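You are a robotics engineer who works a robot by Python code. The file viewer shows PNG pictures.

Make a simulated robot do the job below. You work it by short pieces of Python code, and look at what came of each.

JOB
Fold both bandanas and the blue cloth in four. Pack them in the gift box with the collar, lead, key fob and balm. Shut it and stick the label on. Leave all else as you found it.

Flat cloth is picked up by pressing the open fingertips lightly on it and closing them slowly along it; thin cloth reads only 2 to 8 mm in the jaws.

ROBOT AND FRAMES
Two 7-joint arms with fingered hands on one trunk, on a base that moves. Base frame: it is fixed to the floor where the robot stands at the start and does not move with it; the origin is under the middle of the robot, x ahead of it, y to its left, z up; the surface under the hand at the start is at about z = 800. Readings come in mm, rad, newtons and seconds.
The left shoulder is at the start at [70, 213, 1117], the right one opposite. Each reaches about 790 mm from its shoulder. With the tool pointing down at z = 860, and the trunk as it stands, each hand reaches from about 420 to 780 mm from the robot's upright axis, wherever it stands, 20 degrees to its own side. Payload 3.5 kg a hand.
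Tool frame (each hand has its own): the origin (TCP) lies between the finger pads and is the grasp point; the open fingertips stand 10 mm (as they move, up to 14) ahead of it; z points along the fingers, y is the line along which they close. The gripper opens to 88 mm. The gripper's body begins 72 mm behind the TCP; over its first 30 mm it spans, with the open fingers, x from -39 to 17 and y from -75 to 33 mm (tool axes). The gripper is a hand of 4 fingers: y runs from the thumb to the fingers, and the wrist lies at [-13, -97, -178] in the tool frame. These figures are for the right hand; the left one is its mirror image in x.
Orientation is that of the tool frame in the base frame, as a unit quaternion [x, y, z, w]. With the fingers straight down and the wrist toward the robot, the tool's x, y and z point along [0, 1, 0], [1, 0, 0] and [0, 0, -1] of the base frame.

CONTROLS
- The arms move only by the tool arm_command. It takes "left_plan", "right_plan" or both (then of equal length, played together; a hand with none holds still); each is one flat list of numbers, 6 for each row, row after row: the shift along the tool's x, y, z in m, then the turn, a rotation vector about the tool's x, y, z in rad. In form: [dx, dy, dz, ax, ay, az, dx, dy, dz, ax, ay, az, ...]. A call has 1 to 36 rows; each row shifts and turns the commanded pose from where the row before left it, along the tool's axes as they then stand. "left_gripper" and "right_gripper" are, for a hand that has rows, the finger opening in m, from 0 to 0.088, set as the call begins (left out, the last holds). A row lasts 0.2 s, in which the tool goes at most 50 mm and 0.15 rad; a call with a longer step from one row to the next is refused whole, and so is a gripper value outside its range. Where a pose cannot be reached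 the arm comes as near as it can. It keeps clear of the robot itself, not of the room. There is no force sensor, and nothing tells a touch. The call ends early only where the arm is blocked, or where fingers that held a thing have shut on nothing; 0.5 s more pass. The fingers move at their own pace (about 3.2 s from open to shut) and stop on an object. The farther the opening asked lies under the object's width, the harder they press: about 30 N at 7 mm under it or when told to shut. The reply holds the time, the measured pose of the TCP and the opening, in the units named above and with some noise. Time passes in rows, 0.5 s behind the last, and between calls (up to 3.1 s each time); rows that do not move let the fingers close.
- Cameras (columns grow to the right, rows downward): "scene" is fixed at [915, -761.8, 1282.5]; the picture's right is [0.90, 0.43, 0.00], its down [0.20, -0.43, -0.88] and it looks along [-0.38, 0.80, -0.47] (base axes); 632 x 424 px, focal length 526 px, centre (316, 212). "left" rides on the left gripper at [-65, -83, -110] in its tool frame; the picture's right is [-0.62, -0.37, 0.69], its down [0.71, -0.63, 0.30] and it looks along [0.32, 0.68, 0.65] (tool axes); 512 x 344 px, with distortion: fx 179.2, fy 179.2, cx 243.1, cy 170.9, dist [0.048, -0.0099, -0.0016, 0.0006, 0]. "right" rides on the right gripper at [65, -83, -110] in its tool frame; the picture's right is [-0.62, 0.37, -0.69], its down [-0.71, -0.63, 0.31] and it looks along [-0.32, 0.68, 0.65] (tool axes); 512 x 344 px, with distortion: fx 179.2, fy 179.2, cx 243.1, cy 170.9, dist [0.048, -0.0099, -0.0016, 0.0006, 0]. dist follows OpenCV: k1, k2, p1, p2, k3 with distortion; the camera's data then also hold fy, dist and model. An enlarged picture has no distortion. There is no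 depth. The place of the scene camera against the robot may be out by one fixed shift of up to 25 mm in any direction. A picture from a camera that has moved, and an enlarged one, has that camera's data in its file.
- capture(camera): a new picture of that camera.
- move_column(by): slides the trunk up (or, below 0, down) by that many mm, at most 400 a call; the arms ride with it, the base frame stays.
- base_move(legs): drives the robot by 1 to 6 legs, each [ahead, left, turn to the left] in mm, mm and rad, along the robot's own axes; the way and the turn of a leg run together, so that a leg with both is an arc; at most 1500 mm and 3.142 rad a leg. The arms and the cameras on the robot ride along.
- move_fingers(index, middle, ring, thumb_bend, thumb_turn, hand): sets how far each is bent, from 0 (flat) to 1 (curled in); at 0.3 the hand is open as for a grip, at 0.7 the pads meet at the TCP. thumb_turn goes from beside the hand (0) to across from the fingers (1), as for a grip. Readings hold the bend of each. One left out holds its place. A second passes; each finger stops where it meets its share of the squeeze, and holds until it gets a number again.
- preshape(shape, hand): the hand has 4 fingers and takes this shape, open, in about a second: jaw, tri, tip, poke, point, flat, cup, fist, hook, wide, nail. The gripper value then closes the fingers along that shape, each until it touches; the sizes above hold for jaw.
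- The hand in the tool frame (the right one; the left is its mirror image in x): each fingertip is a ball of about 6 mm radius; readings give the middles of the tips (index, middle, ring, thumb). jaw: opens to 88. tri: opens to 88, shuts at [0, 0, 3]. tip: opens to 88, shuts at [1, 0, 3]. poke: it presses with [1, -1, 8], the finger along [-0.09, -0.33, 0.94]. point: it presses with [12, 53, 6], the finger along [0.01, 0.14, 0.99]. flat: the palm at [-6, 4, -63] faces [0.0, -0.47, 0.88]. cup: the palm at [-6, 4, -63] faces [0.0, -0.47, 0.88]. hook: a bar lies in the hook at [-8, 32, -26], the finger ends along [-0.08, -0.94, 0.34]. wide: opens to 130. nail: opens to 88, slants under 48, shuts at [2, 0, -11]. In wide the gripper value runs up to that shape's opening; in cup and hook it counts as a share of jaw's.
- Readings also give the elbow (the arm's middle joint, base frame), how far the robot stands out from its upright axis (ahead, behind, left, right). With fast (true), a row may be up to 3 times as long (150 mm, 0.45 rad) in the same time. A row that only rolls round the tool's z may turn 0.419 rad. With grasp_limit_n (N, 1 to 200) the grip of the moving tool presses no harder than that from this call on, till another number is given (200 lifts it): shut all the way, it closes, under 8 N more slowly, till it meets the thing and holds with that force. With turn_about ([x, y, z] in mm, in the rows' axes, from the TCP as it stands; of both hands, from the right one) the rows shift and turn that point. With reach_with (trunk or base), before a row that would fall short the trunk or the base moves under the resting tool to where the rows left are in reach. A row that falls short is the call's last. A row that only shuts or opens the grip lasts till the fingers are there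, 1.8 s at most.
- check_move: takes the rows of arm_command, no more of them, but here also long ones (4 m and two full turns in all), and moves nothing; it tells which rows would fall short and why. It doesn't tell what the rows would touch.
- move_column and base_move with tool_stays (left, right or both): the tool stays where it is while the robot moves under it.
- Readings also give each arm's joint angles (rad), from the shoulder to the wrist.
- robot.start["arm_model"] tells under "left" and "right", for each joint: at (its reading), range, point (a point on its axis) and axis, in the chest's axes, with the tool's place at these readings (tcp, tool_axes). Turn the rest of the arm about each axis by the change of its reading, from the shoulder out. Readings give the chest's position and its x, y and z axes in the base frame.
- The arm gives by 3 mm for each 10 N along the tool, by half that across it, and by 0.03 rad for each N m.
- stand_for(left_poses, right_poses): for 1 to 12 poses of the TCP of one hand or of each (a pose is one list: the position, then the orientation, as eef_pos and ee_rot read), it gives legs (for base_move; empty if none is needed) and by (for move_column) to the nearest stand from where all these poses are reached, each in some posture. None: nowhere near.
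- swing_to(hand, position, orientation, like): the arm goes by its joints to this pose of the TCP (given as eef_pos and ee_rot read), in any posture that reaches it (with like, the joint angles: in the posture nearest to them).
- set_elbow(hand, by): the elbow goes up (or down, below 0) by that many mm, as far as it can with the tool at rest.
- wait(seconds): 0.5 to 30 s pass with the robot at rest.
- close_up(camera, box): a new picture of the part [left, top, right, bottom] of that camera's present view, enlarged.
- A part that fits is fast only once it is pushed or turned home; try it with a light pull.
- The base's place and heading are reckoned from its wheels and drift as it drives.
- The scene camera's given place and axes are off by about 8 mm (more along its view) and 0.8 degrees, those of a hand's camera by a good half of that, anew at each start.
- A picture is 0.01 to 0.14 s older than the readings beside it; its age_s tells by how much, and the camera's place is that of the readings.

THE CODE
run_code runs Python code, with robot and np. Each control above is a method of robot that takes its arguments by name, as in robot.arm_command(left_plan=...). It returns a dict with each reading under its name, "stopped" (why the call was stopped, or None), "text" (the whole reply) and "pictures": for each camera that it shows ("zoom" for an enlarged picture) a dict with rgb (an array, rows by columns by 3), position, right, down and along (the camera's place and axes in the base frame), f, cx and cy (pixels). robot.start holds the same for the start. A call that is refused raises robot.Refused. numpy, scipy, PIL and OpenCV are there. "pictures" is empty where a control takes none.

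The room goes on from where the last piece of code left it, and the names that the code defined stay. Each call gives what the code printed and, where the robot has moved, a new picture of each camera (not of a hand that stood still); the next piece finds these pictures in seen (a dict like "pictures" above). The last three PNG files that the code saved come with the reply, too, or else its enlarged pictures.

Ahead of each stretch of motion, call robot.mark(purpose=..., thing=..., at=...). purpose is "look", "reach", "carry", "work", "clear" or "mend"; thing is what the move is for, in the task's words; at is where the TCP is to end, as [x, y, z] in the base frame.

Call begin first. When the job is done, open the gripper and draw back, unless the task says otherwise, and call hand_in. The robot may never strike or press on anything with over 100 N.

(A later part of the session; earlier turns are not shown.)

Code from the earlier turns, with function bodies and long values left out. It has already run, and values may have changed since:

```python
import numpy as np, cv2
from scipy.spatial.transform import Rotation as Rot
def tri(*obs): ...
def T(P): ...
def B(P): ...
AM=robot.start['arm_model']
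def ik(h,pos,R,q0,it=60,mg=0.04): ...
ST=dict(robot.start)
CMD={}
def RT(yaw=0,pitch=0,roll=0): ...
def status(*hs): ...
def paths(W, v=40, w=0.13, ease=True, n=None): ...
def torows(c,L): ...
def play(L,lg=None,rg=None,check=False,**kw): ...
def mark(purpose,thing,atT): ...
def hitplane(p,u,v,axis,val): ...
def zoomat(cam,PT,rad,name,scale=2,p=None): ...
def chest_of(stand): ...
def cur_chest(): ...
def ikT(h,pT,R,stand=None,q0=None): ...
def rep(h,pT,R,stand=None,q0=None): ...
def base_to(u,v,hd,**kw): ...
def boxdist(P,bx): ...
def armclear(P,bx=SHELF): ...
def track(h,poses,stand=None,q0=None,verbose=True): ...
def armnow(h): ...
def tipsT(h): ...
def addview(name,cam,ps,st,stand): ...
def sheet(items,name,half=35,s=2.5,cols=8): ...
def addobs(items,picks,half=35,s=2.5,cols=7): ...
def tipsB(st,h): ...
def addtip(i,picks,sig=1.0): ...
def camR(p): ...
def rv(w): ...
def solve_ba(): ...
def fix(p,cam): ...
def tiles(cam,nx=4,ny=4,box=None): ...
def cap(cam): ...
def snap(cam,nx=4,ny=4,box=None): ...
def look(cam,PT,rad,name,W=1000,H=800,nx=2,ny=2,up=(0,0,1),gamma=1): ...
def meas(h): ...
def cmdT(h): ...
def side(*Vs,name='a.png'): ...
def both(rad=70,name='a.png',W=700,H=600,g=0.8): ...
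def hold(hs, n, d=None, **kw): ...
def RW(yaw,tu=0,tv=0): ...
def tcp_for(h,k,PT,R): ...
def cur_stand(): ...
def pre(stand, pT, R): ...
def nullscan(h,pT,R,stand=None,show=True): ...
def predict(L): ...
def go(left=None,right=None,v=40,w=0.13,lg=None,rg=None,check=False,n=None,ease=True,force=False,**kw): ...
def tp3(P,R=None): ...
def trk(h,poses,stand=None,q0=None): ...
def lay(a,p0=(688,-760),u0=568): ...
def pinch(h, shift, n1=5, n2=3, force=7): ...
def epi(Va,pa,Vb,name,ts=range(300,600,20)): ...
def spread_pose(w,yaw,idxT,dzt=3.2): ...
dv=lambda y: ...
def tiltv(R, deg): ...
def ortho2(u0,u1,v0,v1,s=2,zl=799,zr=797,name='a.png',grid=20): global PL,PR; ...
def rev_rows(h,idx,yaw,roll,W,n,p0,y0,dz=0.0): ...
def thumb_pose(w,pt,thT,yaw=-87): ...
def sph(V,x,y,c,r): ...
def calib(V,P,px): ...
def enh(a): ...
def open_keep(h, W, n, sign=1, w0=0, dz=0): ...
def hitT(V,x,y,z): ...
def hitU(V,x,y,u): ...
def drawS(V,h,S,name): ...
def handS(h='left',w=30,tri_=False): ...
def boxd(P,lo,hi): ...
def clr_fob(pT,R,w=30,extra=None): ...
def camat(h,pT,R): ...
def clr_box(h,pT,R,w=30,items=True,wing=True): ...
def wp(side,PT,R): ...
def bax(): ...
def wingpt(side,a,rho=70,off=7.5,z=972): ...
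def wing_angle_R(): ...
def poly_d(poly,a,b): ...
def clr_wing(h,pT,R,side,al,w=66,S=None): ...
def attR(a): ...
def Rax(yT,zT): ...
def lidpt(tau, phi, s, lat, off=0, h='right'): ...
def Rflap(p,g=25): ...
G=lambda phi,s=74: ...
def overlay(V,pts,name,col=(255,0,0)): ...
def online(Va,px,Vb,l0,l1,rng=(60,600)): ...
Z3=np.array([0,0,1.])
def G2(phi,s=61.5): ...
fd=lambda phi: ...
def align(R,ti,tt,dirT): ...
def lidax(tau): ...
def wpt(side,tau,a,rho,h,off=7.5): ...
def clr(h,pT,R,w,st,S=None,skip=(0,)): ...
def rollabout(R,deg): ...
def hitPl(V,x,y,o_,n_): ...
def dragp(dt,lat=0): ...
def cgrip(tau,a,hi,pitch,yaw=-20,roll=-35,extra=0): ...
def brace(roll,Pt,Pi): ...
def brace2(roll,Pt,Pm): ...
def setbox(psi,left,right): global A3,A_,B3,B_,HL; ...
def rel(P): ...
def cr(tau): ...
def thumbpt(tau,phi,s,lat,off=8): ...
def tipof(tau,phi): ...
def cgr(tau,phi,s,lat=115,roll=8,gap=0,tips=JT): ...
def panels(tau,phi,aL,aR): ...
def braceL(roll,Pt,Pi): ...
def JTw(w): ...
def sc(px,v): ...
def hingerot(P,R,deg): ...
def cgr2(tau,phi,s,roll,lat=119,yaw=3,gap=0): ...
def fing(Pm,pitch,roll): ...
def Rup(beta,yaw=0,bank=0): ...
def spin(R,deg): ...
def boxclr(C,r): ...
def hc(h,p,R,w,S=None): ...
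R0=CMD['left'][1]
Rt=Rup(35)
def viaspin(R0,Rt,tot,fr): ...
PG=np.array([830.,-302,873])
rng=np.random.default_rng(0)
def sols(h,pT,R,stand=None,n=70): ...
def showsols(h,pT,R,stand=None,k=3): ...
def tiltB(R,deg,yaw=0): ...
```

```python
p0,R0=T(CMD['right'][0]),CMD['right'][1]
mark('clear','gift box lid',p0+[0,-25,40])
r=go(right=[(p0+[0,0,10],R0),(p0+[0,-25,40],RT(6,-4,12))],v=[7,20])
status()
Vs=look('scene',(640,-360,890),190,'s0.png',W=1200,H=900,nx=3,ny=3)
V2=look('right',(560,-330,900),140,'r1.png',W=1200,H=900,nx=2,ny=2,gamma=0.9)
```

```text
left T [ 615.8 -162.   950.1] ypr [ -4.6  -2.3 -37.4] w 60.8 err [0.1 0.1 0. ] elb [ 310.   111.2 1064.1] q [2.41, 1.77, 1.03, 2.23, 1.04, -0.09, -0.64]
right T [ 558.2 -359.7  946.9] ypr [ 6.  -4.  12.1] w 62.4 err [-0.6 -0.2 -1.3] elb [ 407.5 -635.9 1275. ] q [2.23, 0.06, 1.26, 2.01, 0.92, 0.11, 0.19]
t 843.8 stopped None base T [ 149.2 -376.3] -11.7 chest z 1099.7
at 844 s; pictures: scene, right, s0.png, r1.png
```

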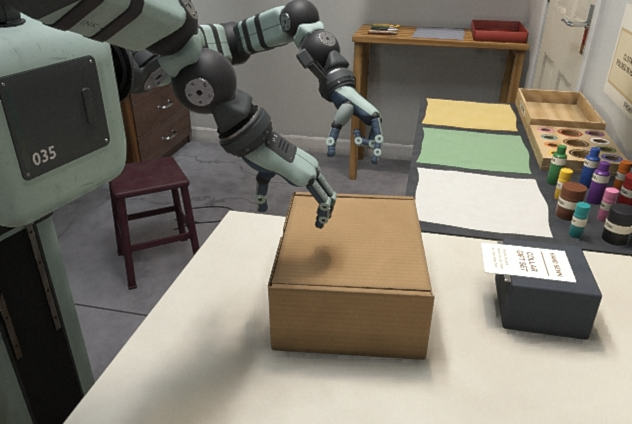

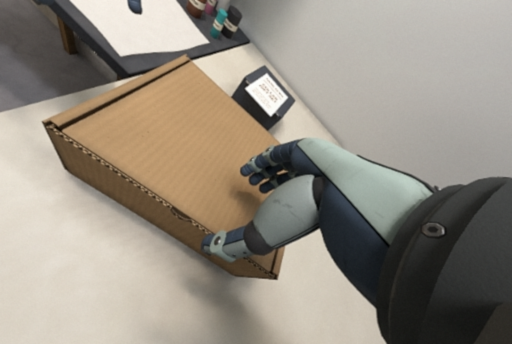

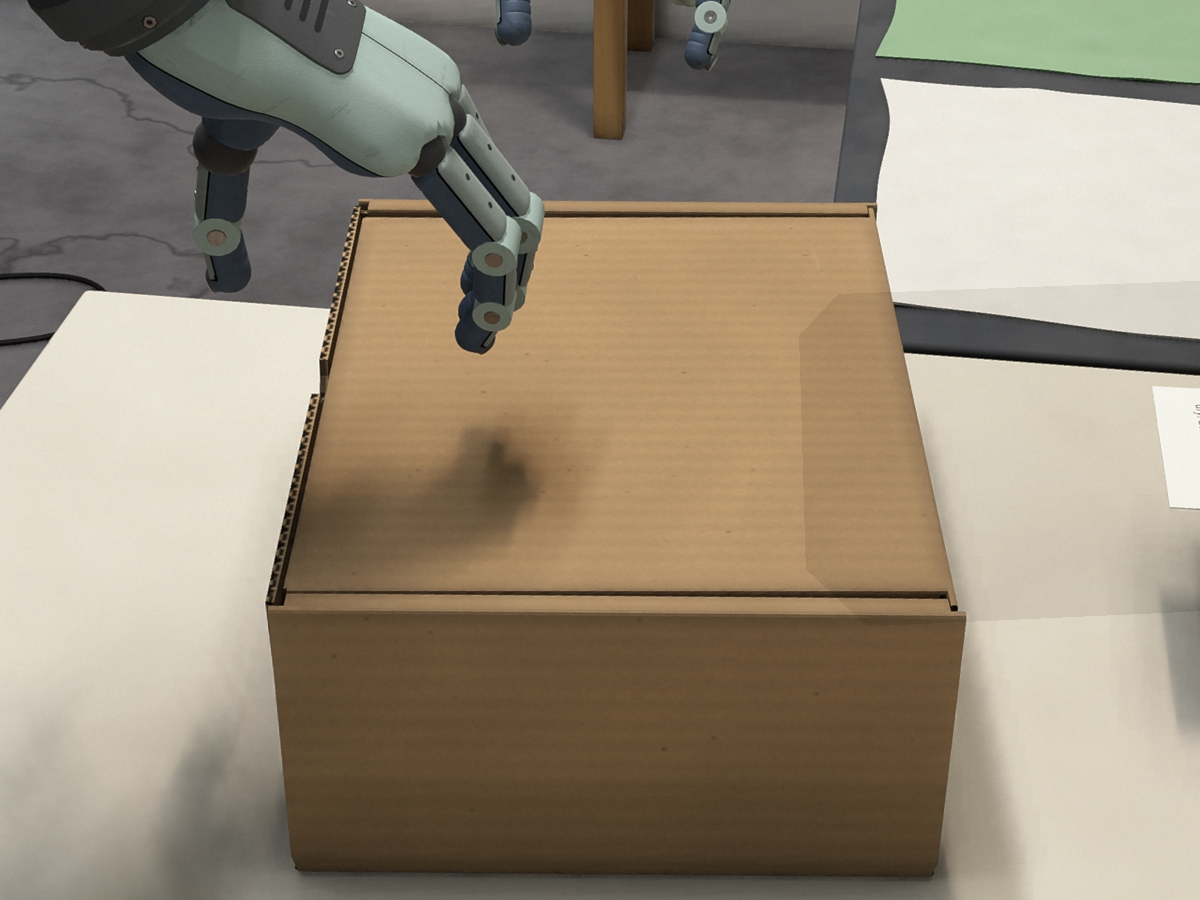

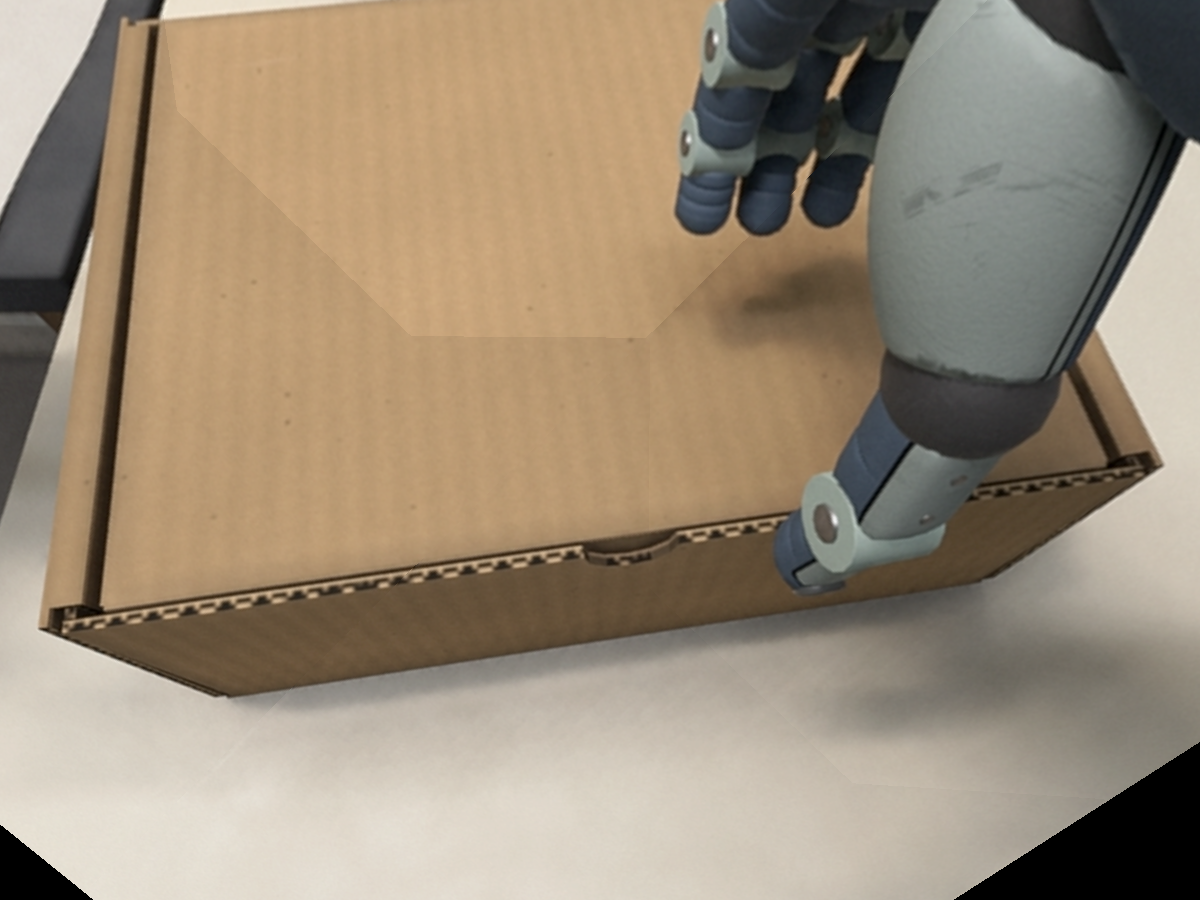

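```python
YW=-52;RG=Rup(8,YW);dd=np.array([np.cos(np.radians(YW)),np.sin(np.radians(YW)),0])
PG=np.array([831.5,-302,873.]);PP=PG-48*dd+[0,0,2]
R0=CMD['left'][1]
best=min(range(-180,0,5),key=lambda t:Rot.from_matrix(RG@spin(R0,t).T).magnitude());print(best,np.degrees(Rot.from_matrix(RG@spin(R0,best).T).magnitude()))
Wl=[(p,viaspin(R0,RG,best,f)) for p,f in [((660,-172,962),.25),((715,-195,962),.52),((770,-228,935),.8),(PP+[-6,8,14],.97),(PP,1)]]
trk('left',Wl+[(PG,RG)])
L=paths({'left':Wl},v=40,w=0.14);print(len(L['left']));print([hc('left',T(p),R,40)[0][0] for p,R in L['left']]);print([hc('left',T(p),R,40)[1][0] for p,R in L['left']])
play(L,check=True)
```

```text
-120 6.239560973078435
   l [ 660 -172  962] [ 12. -21. -52.] OK q 2.39 1.60 0.94 2.06 0.91 -0.14 -0.13 elb [ 345.  109. 1098.] j5 [ 531.   -7. 1138.] {'shelf': 657} cam [ 615. -134. 1103.]
   l [ 715 -195  962] [ 28. -44. -62.] OK q 2.28 1.39 0.88 1.92 0.72 -0.18 0.49 elb [ 388.   90. 1134.] j5 [ 577.  -30. 1130.] {'shelf': 657} cam [ 698. -128. 1098.]
   l [ 770 -228  935] [ 52. -69. -61.] OK q 2.06 1.17 0.92 1.76 0.53 -0.18 1.15 elb [ 442.   54. 1147.] j5 [ 622.  -69. 1101.] {'shelf': 657} cam [ 765. -130. 1051.]
   l [ 796. -256.  889.] [107. -82. -19.] OK q 1.86 1.03 0.97 1.66 0.42 -0.15 1.53 elb [ 477.   24. 1133.] j5 [ 647. -101. 1059.] {'shelf': 657} cam [ 788. -142.  989.]
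   l [ 802. -264.  875.] [128. -82.   0.] OK q 1.81 0.99 0.98 1.62 0.39 -0.14 1.59 elb [ 486.   15. 1126.] j5 [ 653. -110. 1046.] {'shelf': 657} cam [ 793. -147.  973.]
   l [ 832. -302.  873.] [128. -82.   0.] OK q 1.76 0.83 1.01 1.47 0.37 -0.16 1.65 elb [ 514.  -24. 1124.] j5 [ 681. -148. 1044.] {'shelf': 657} cam [ 823. -185.  971.]
17
[50, 52, 52, 50, 47, 44, 41, 39, 41, 40, 30, 21, 16, 9, 0, 0, -4]
[217, 209, 200, 190, 180, 168, 156, 144, 133, 120, 106, 91, 76, 62, 49, 41, 35]
17 rows: every row is in reach
at 844 s; pictures: scene
```

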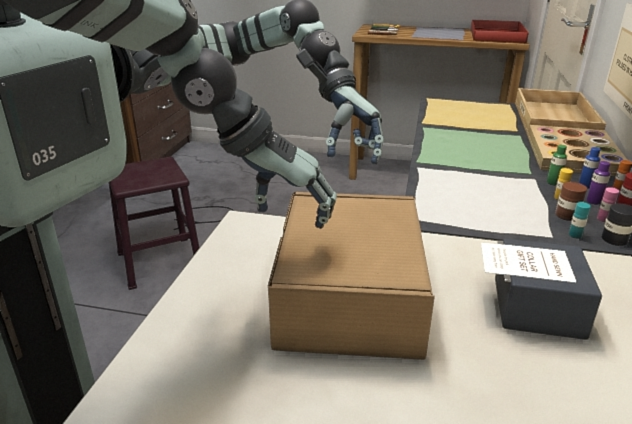

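```python
YW=-57;RG=Rup(9,YW)
PP=np.array([823.,-243,875])
best=min(range(-180,0,5),key=lambda t:Rot.from_matrix(RG@spin(R0,t).T).magnitude())
Wl=[(p,viaspin(R0,RG,best,f)) for p,f in [((665,-170,962),.25),((728,-188,960),.52),((788,-212,930),.8),(PP+[-5,10,14],.97),(PP,1)]]
L=paths({'left':Wl},v=40,w=0.14);print(len(L['left']));print([hc('left',T(p),R,30)[0][0] for p,R in L['left']]);print([hc('left',T(p),R,30)[1][0] for p,R in L['left']])
print([hc('left',PP+(PG-PP)*f,RG,26) for f in (0,.3,.6,1)])
play(L,check=True)
trk('left',Wl+[(PG,RG)])
```

```text
16
[51, 53, 53, 52, 49, 45, 43, 46, 50, 44, 39, 36, 39, 34, 31, 27]
[220, 211, 200, 189, 176, 162, 148, 134, 120, 105, 88, 71, 54, 37, 20, 14]
[((27, 13), (14, 0)), ((27, 13), (11, 0)), ((26, 21), (9, 0)), ((26, 21), (6, 0))]
16 rows: every row is in reach
   l [ 665 -170  962] [ 11. -21. -52.] OK q 2.38 1.57 0.93 2.02 0.90 -0.17 -0.15 elb [ 349.  107. 1103.] j5 [ 539.   -5. 1139.] {'shelf': 657} cam [ 622. -131. 1103.]
   l [ 728 -188  960] [ 26. -44. -61.] OK q 2.24 1.34 0.88 1.81 0.70 -0.27 0.43 elb [ 399.   83. 1140.] j5 [ 595.  -24. 1130.] {'shelf': 657} cam [ 714. -122. 1096.]
   l [ 788 -212  930] [ 50. -69. -59.] OK q 2.00 1.13 0.94 1.60 0.54 -0.34 1.03 elb [ 452.   46. 1145.] j5 [ 647.  -54. 1099.] {'shelf': 657} cam [ 791. -115. 1047.]
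   l [ 818. -233.  889.] [104. -81. -17.] OK q 1.82 1.00 1.01 1.46 0.46 -0.35 1.39 elb [ 484.   17. 1128.] j5 [ 675.  -80. 1062.] {'shelf': 657} cam [ 821. -120.  991.]
   l [ 823. -243.  875.] [123. -81.   0.] OK q 1.77 0.96 1.03 1.43 0.44 -0.34 1.45 elb [ 493.    7. 1121.] j5 [ 680.  -90. 1050.] {'shelf': 657} cam [ 825. -127.  974.]
   l [ 832. -302.  873.] [123. -81.  -0.] OK q 1.73 0.82 1.07 1.40 0.43 -0.26 1.54 elb [ 516.  -27. 1119.] j5 [ 692. -144. 1047.] {'shelf': 657} cam [ 834. -186.  972.]
at 844 s; pictures: scene
```

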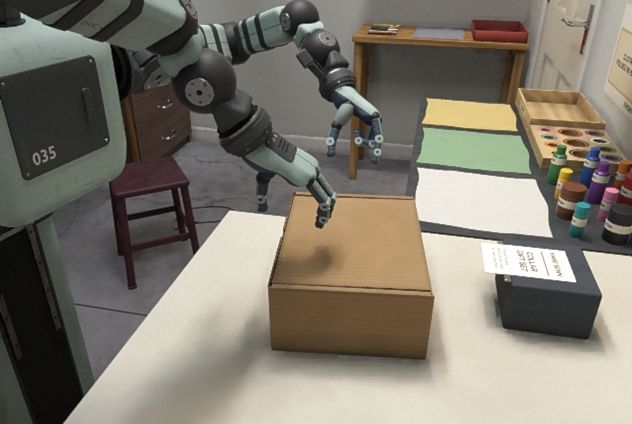

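```python
mark('reach','label',PG)
r=play(L,lg=26)
status();print(ST['left_fingertips']);tp=tipsT('left');print(tp)
Vs=look('scene',(830,-280,875),70,'s0.png',W=1200,H=900,nx=2,ny=2)
V3=look('left',(850,-290,873),90,'l1.png',W=1200,H=900,nx=2,ny=2)
```

```text
left T [ 823.4 -243.7  875.6] ypr [122.9 -80.7   0.1] w 24.8 err [ 0.4 -0.7  0.6] elb [ 490.     6.8 1126. ] q [1.79, 0.97, 1.01, 1.45, 0.43, -0.33, 1.46]
right T [ 558.5 -360.2  947.3] ypr [ 6.  -4.  12.1] w 62.4 err [-0.3 -0.7 -0.9] elb [ 407.5 -635.9 1275. ] q [2.23, 0.06, 1.26, 2.01, 0.92, 0.11, 0.19]
t 848.0 stopped None base T [ 149.2 -376.3] -11.7 chest z 1099.6
[[-0.3, 18.6, 4.9], [7.4, -3.4, -39.2], [20.9, -6.2, -46.0], [0.3, -19.7, 1.9]]
[[ 824.6 -245.   856.5]
 [ 796.5 -215.7  885.4]
 [ 781.7 -217.7  889.2]
 [ 825.9 -248.1  894.8]]
at 848 s; pictures: scene, left, s0.png, l1.png
```

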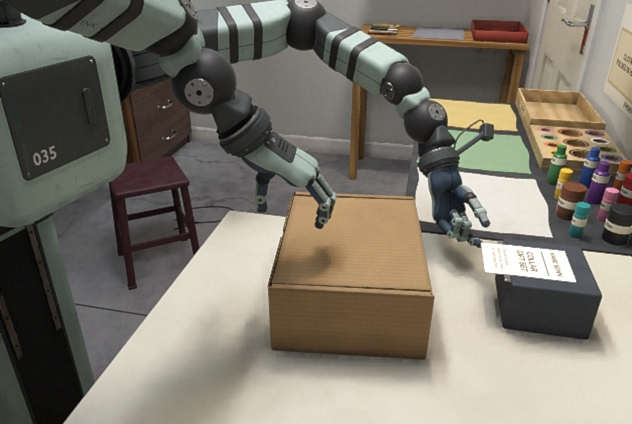

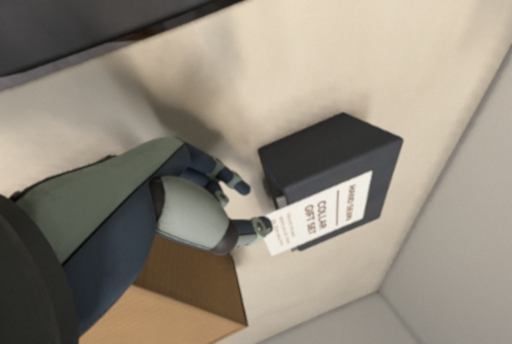

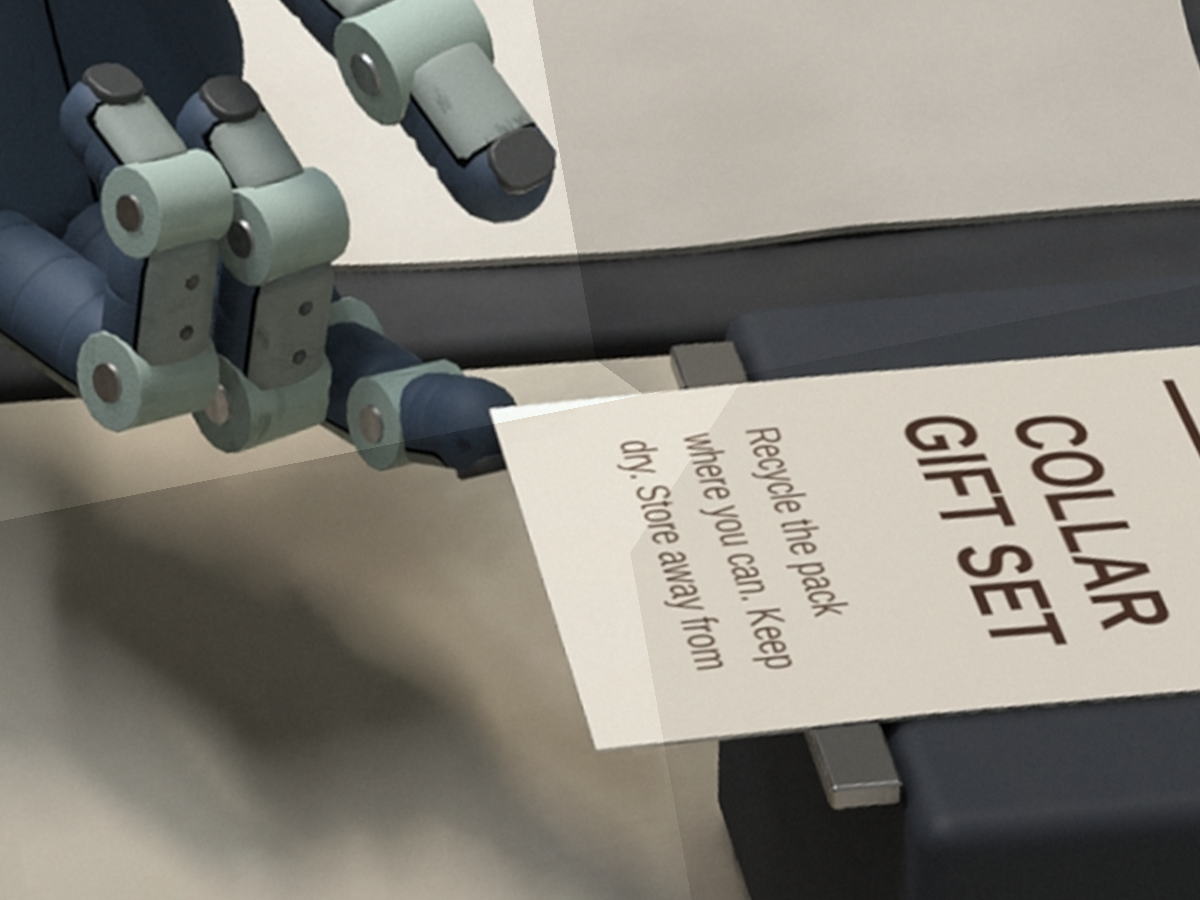

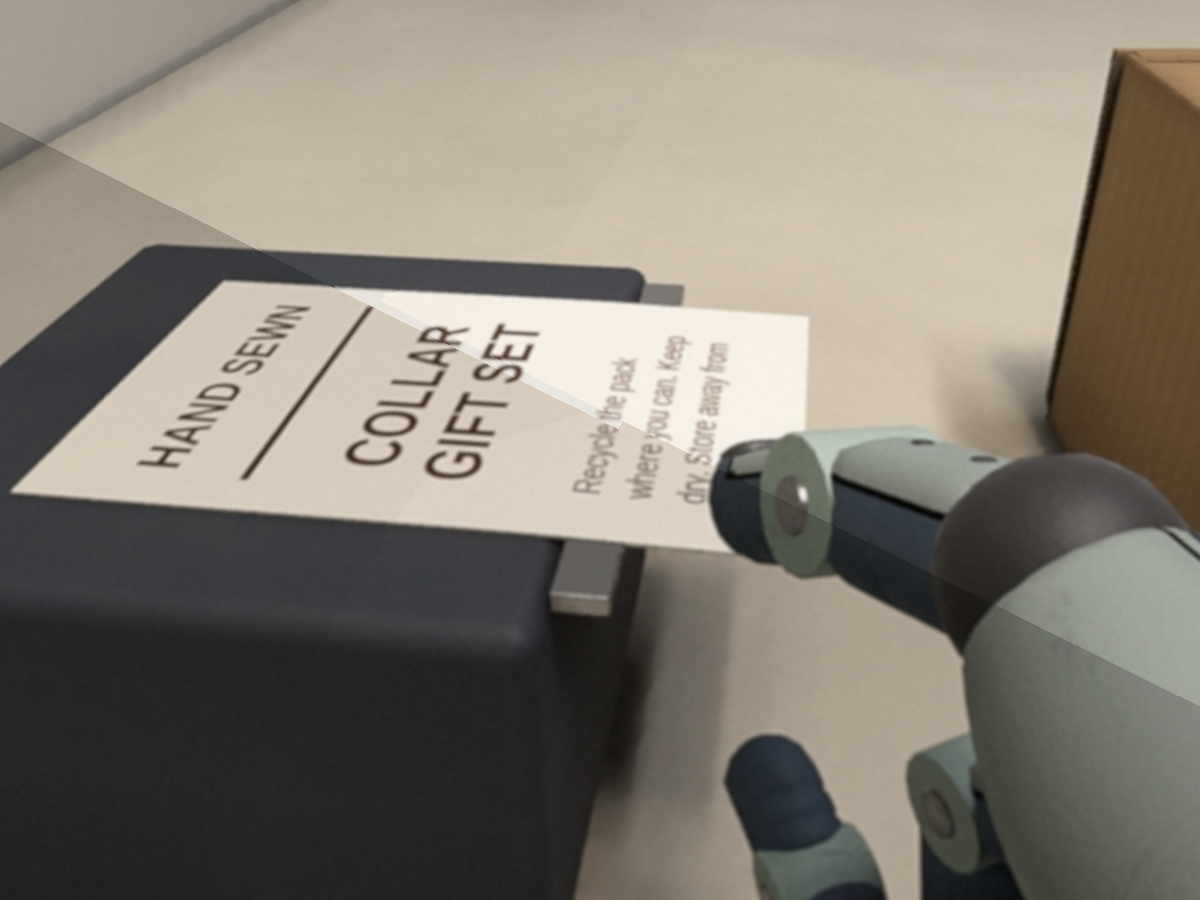

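```python
for z in (869,871,873,875,877):
    P=[hitT(V3,*px,z) for px in [(11,492),(223,281),(808,317),(609,598),(684,286)]]
    print(z,[p[:2].round(1).tolist() for p in P],'len',np.linalg.norm(P[1]-P[2]).round(1),'wid',np.linalg.norm(P[0]-P[1]).round(1),'bar',np.linalg.norm(P[3]-P[4]).round(1))
for nm,l,s,k in [('thumb',(762,505),(498,168),3),('index',(770,780),(463,422),0)]:
    X,res=tri((V3,*l),(Vs,*s));print(nm,T(X).round(1),res,tp[k],'scene only',hitPl(Vs,*s,tp[k],np.array([0,1.,0])).round(1))
print(hitPl(Vs,490,408,np.array([0,-264.5,0]),np.array([0,1.,0])).round(1))
```

```text
869 [[935.2, -271.0], [936.2, -349.4], [819.7, -350.7], [844.0, -259.9], [844.4, -361.4]] len 116.5 wid 78.4 bar 101.6
871 [[933.0, -268.3], [934.0, -345.1], [819.8, -346.4], [843.6, -257.3], [844.0, -356.9]] len 114.2 wid 76.8 bar 99.6
873 [[930.9, -265.5], [931.8, -340.8], [819.9, -342.0], [843.3, -254.8], [843.6, -352.4]] len 111.9 wid 75.3 bar 97.5
875 [[928.7, -262.8], [929.6, -336.5], [820.0, -337.7], [842.9, -252.3], [843.2, -347.8]] len 109.6 wid 73.7 bar 95.5
877 [[926.5, -260.0], [927.4, -332.2], [820.1, -333.4], [842.5, -249.7], [842.8, -343.3]] len 107.3 wid 72.2 bar 93.5
thumb [ 824.1 -245.6  894.8] [1.1, 1.1] [ 825.9 -248.1  894.8] scene only [ 822.6 -248.1  896.1]
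index [ 820.2 -241.8  857.8] [1.4, 1.4] [ 824.6 -245.   856.5] scene only [ 818.5 -245.   859.7]
[ 819.2 -264.5  872.8]
at 848 s; pictures: none, as the robot has not moved
```

```python
PG=np.array([830.8,-301.5,873.3])
r=go(left=[(np.array([828.5,-270,874]),RG),(PG,RG)],v=20,lg=16)
status()
r=hold(['left'],3,lg=0,grasp_limit_n=15)
status();print(ST['left_fingertips']);tp=tipsT('left');print(tp)
Vs=look('scene',(850,-300,875),80,'s0.png',W=1200,H=900,nx=2,ny=2)
V3=look('left',(860,-300,873),90,'l1.png',W=1200,H=900,nx=2,ny=2)
```

```text
left T [ 830.7 -302.2  874.5] ypr [123.4 -80.6   0.5] w 16.0 err [-0.1 -0.7  1.2] elb [ 513.3  -26.1 1125.9] q [1.76, 0.84, 1.04, 1.43, 0.42, -0.26, 1.55]
right T [ 558.5 -360.3  947.3] ypr [ 6.  -4.  12.1] w 62.4 err [-0.4 -0.8 -0.9] elb [ 407.5 -635.9 1275. ] q [2.23, 0.06, 1.26, 2.01, 0.92, 0.11, 0.19]
t 849.2 stopped None base T [ 149.2 -376.3] -11.7 chest z 1099.6
left T [ 830.8 -301.9  874.4] ypr [123.4 -80.6   0.5] w 0.0 err [-0.  -0.4  1.1] elb [ 513.5  -26.1 1124.9] q [1.76, 0.84, 1.04, 1.43, 0.42, -0.26, 1.55]
right T [ 558.5 -360.2  947.3] ypr [ 6.  -4.  12.1] w 62.4 err [-0.3 -0.7 -0.9] elb [ 407.5 -635.9 1275. ] q [2.23, 0.06, 1.26, 2.01, 0.92, 0.11, 0.19]
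t 850.9 stopped None base T [ 149.2 -376.3] -11.8 chest z 1099.6
[[-0.7, 3.3, 3.1], [6.7, -3.2, -46.0], [21.2, -6.0, -50.6], [-0.6, -3.7, 1.8]]
[[ 832.7 -303.7  870.7]
 [ 800.7 -267.9  885.1]
 [ 786.4 -272.4  888.6]
 [ 832.6 -303.6  877.8]]
at 851 s; pictures: scene, left, s0.png, l1.png
```

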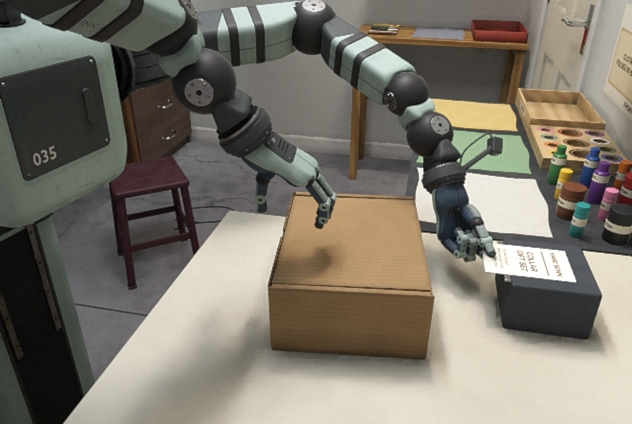

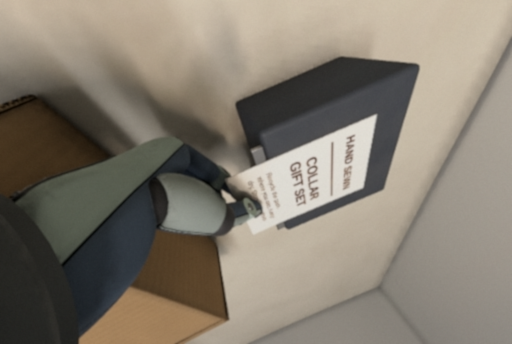

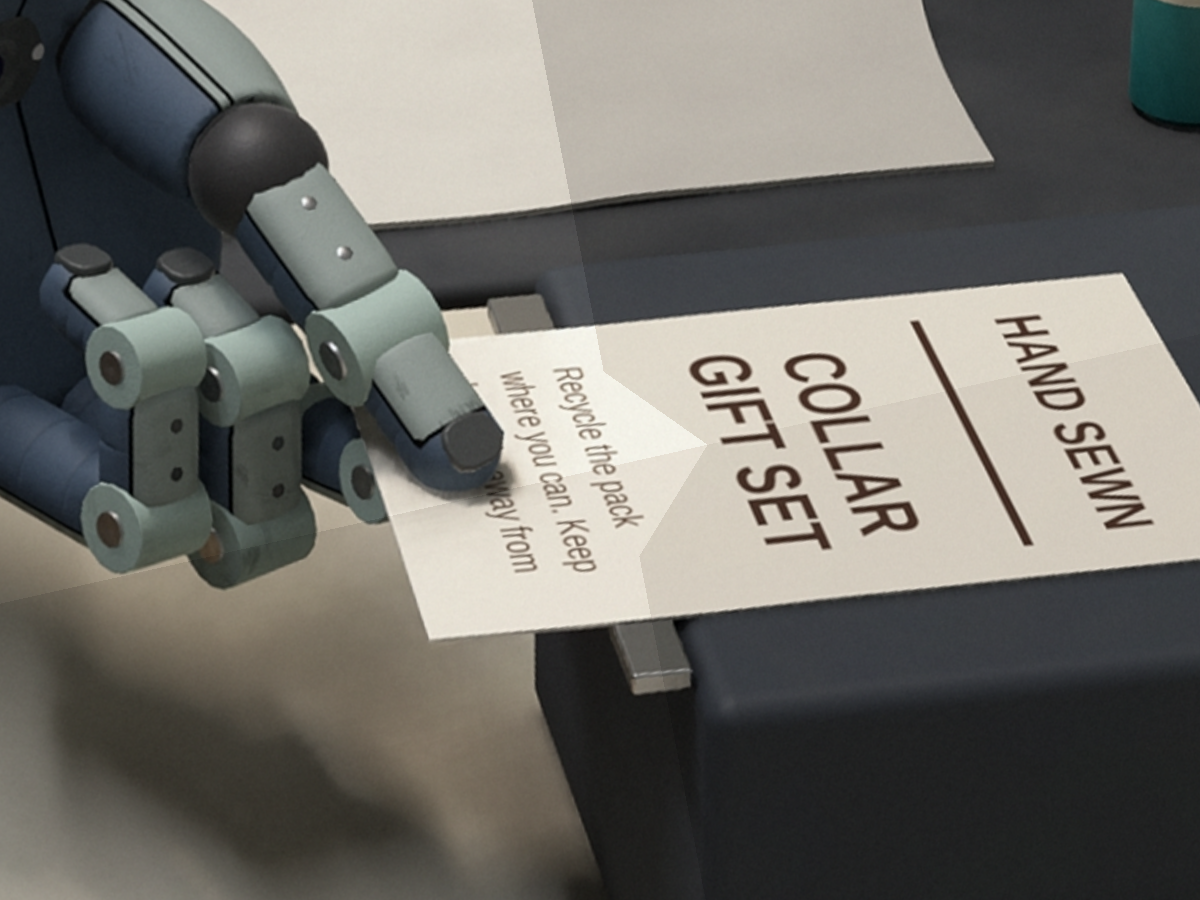

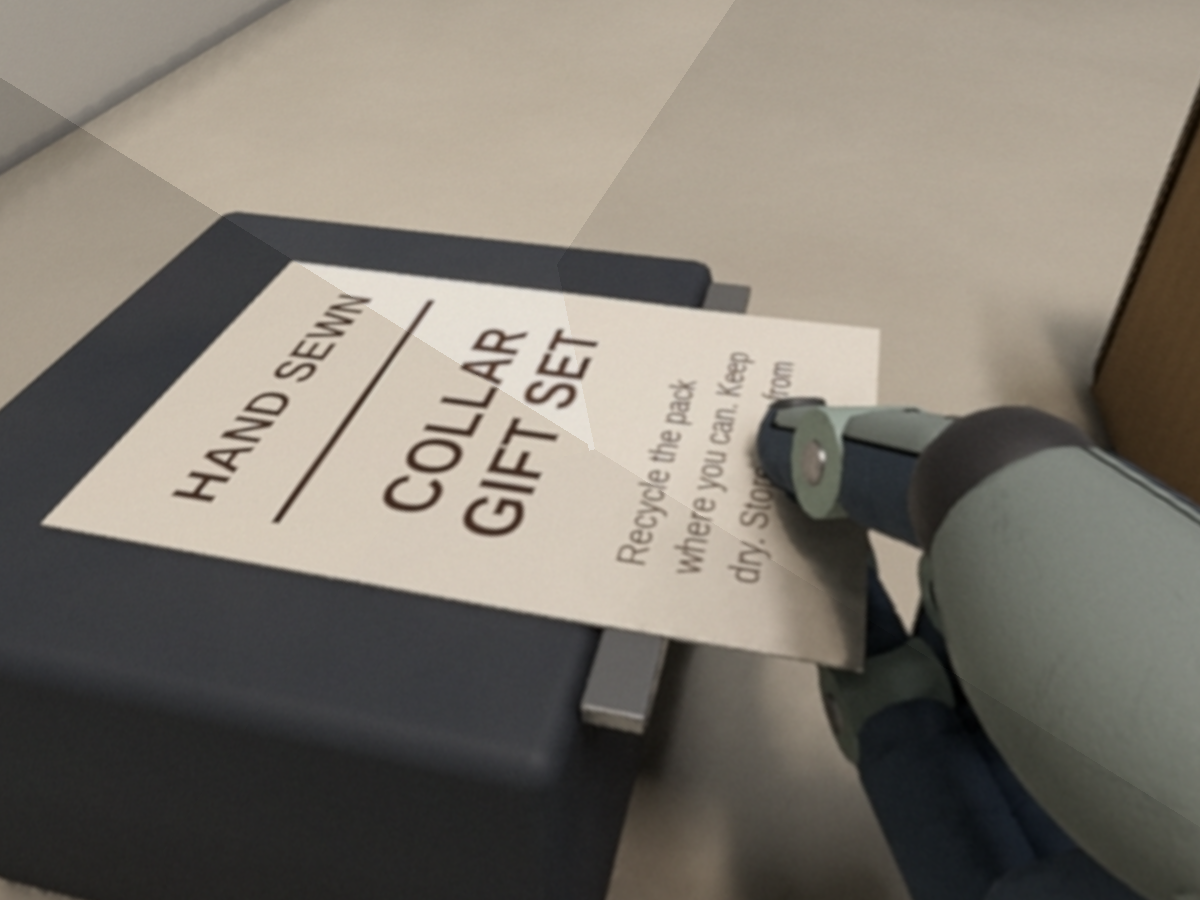

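```python
mark('work','label (peel it off the dispenser)',PG+[6,0,45])
r=go(left=[(PG+[1.5,0,18],tiltB(RG,10))],v=6)
status();print(ST['left_fingertips']);tp=tipsT('left');print(tp)
Vs=look('scene',(865,-300,880),90,'s0.png',W=1200,H=900,nx=2,ny=2)
V3=look('left',(865,-300,880),90,'l1.png',W=1200,H=900,nx=2,ny=2)
```

```text
left T [ 832.7 -301.2  893. ] ypr [152.3 -73.2  30.1] w 0.0 err [0.4 0.3 1.7] elb [ 521.3  -44.4 1143.1] q [1.82, 0.76, 1.04, 1.3, 0.57, -0.47, 1.64]
right T [ 558.5 -360.3  947.2] ypr [ 6.  -4.  12.1] w 62.4 err [-0.4 -0.8 -1. ] elb [ 407.5 -635.9 1276.1] q [2.23, 0.06, 1.26, 2.01, 0.92, 0.11, 0.19]
t 852.3 stopped None base T [ 149.2 -376.3] -11.7 chest z 1099.6
[[-1.9, 2.4, 3.3], [7.0, -2.2, -50.0], [21.8, -3.6, -55.5], [1.1, -3.7, 1.8]]
[[ 835.3 -302.6  889.6]
 [ 802.4 -263.9  908.7]
 [ 787.7 -267.6  913.5]
 [ 833.6 -303.8  896.3]]
at 852 s; pictures: scene, left, s0.png, l1.png
```

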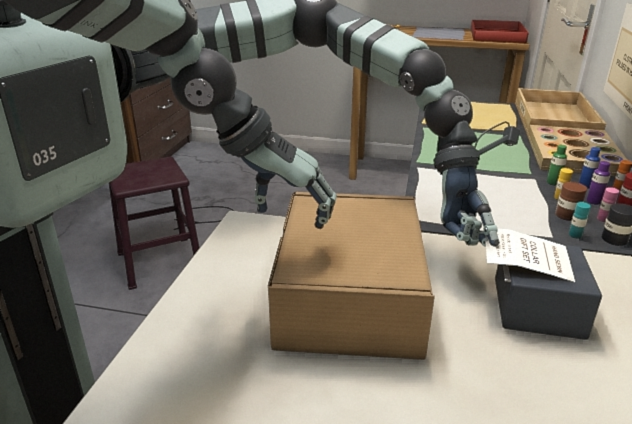

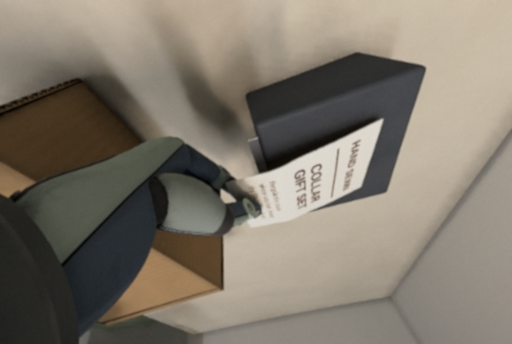

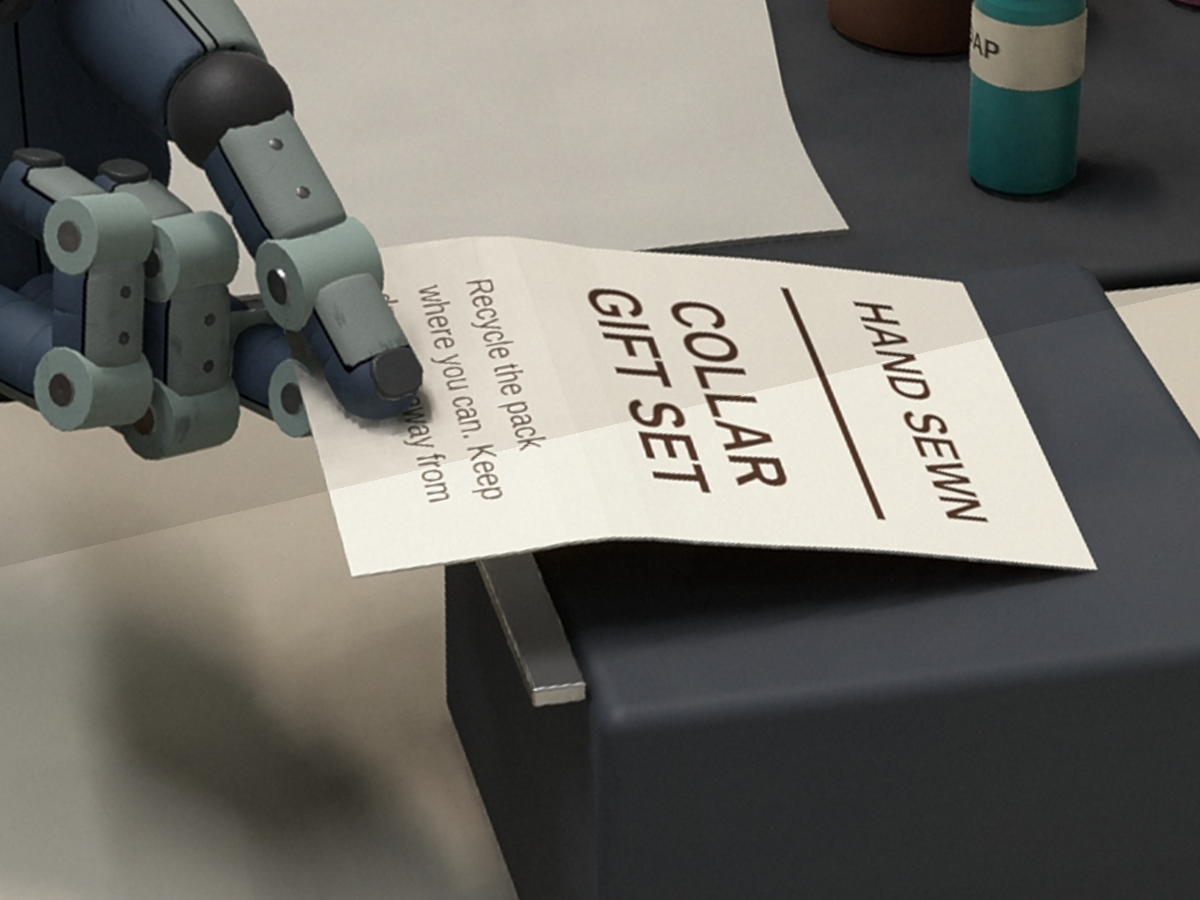

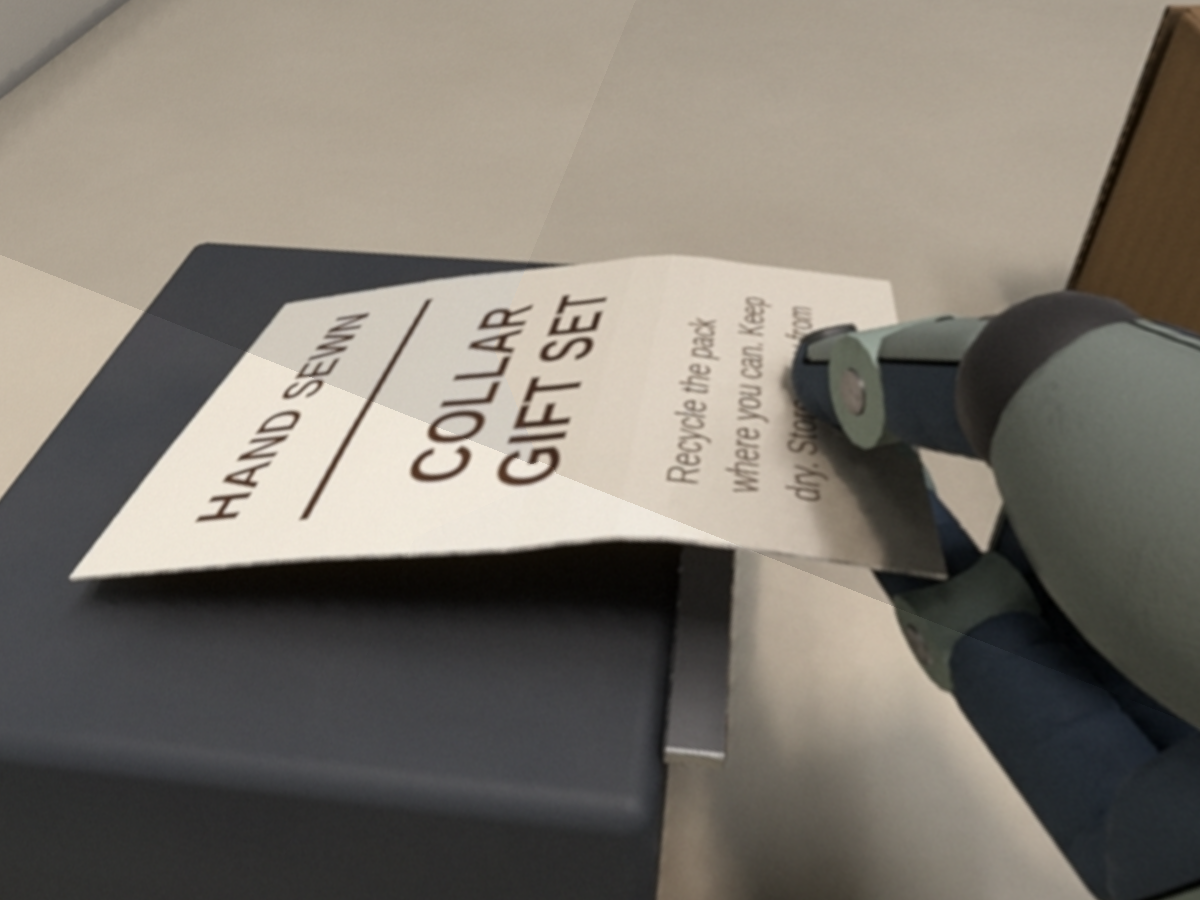

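```python
mark('carry','label',(598,-326,930))
r=go(left=[(PG+[4,0,45],tiltB(RG,15)),(PG+[-5,-2,95],tiltB(RG,18,2))],v=[12,22])
status();print(ST['left_fingertips']);tp=tipsT('left');print(tp)
Vs=look('scene',(860,-300,940),100,'s0.png',W=1200,H=900,nx=2,ny=2)
V3=look('left',(860,-300,945),95,'l1.png',W=1200,H=900,nx=2,ny=2)
V2=look('right',(860,-300,945),100,'r1.png',W=900,H=700,nx=2,ny=2)
```

```text
left T [ 825.4 -303.6  969.3] ypr [163.4 -65.8  39.8] w 0.0 err [-0.4 -0.1  1. ] elb [ 516.9  -59.  1186.2] q [2.0, 0.7, 1.04, 1.23, 0.77, -0.68, 1.74]
right T [ 558.5 -360.4  947.2] ypr [ 6.  -4.  12.1] w 62.4 err [-0.4 -0.9 -1. ] elb [ 407.2 -635.8 1274.8] q [2.23, 0.06, 1.26, 2.01, 0.92, 0.11, 0.19]
t 853.8 stopped None base T [ 149.2 -376.3] -11.7 chest z 1099.7
[[-1.9, 2.4, 3.3], [7.0, -2.2, -50.0], [21.2, -3.2, -55.6], [-0.5, -4.6, 2.0]]
[[ 827.6 -304.9  965.6]
 [ 796.5 -267.1  988.9]
 [ 783.  -270.7  995.3]
 [ 828.6 -305.5  972.8]]
at 854 s; pictures: scene, left, s0.png, l1.png, r1.png
```

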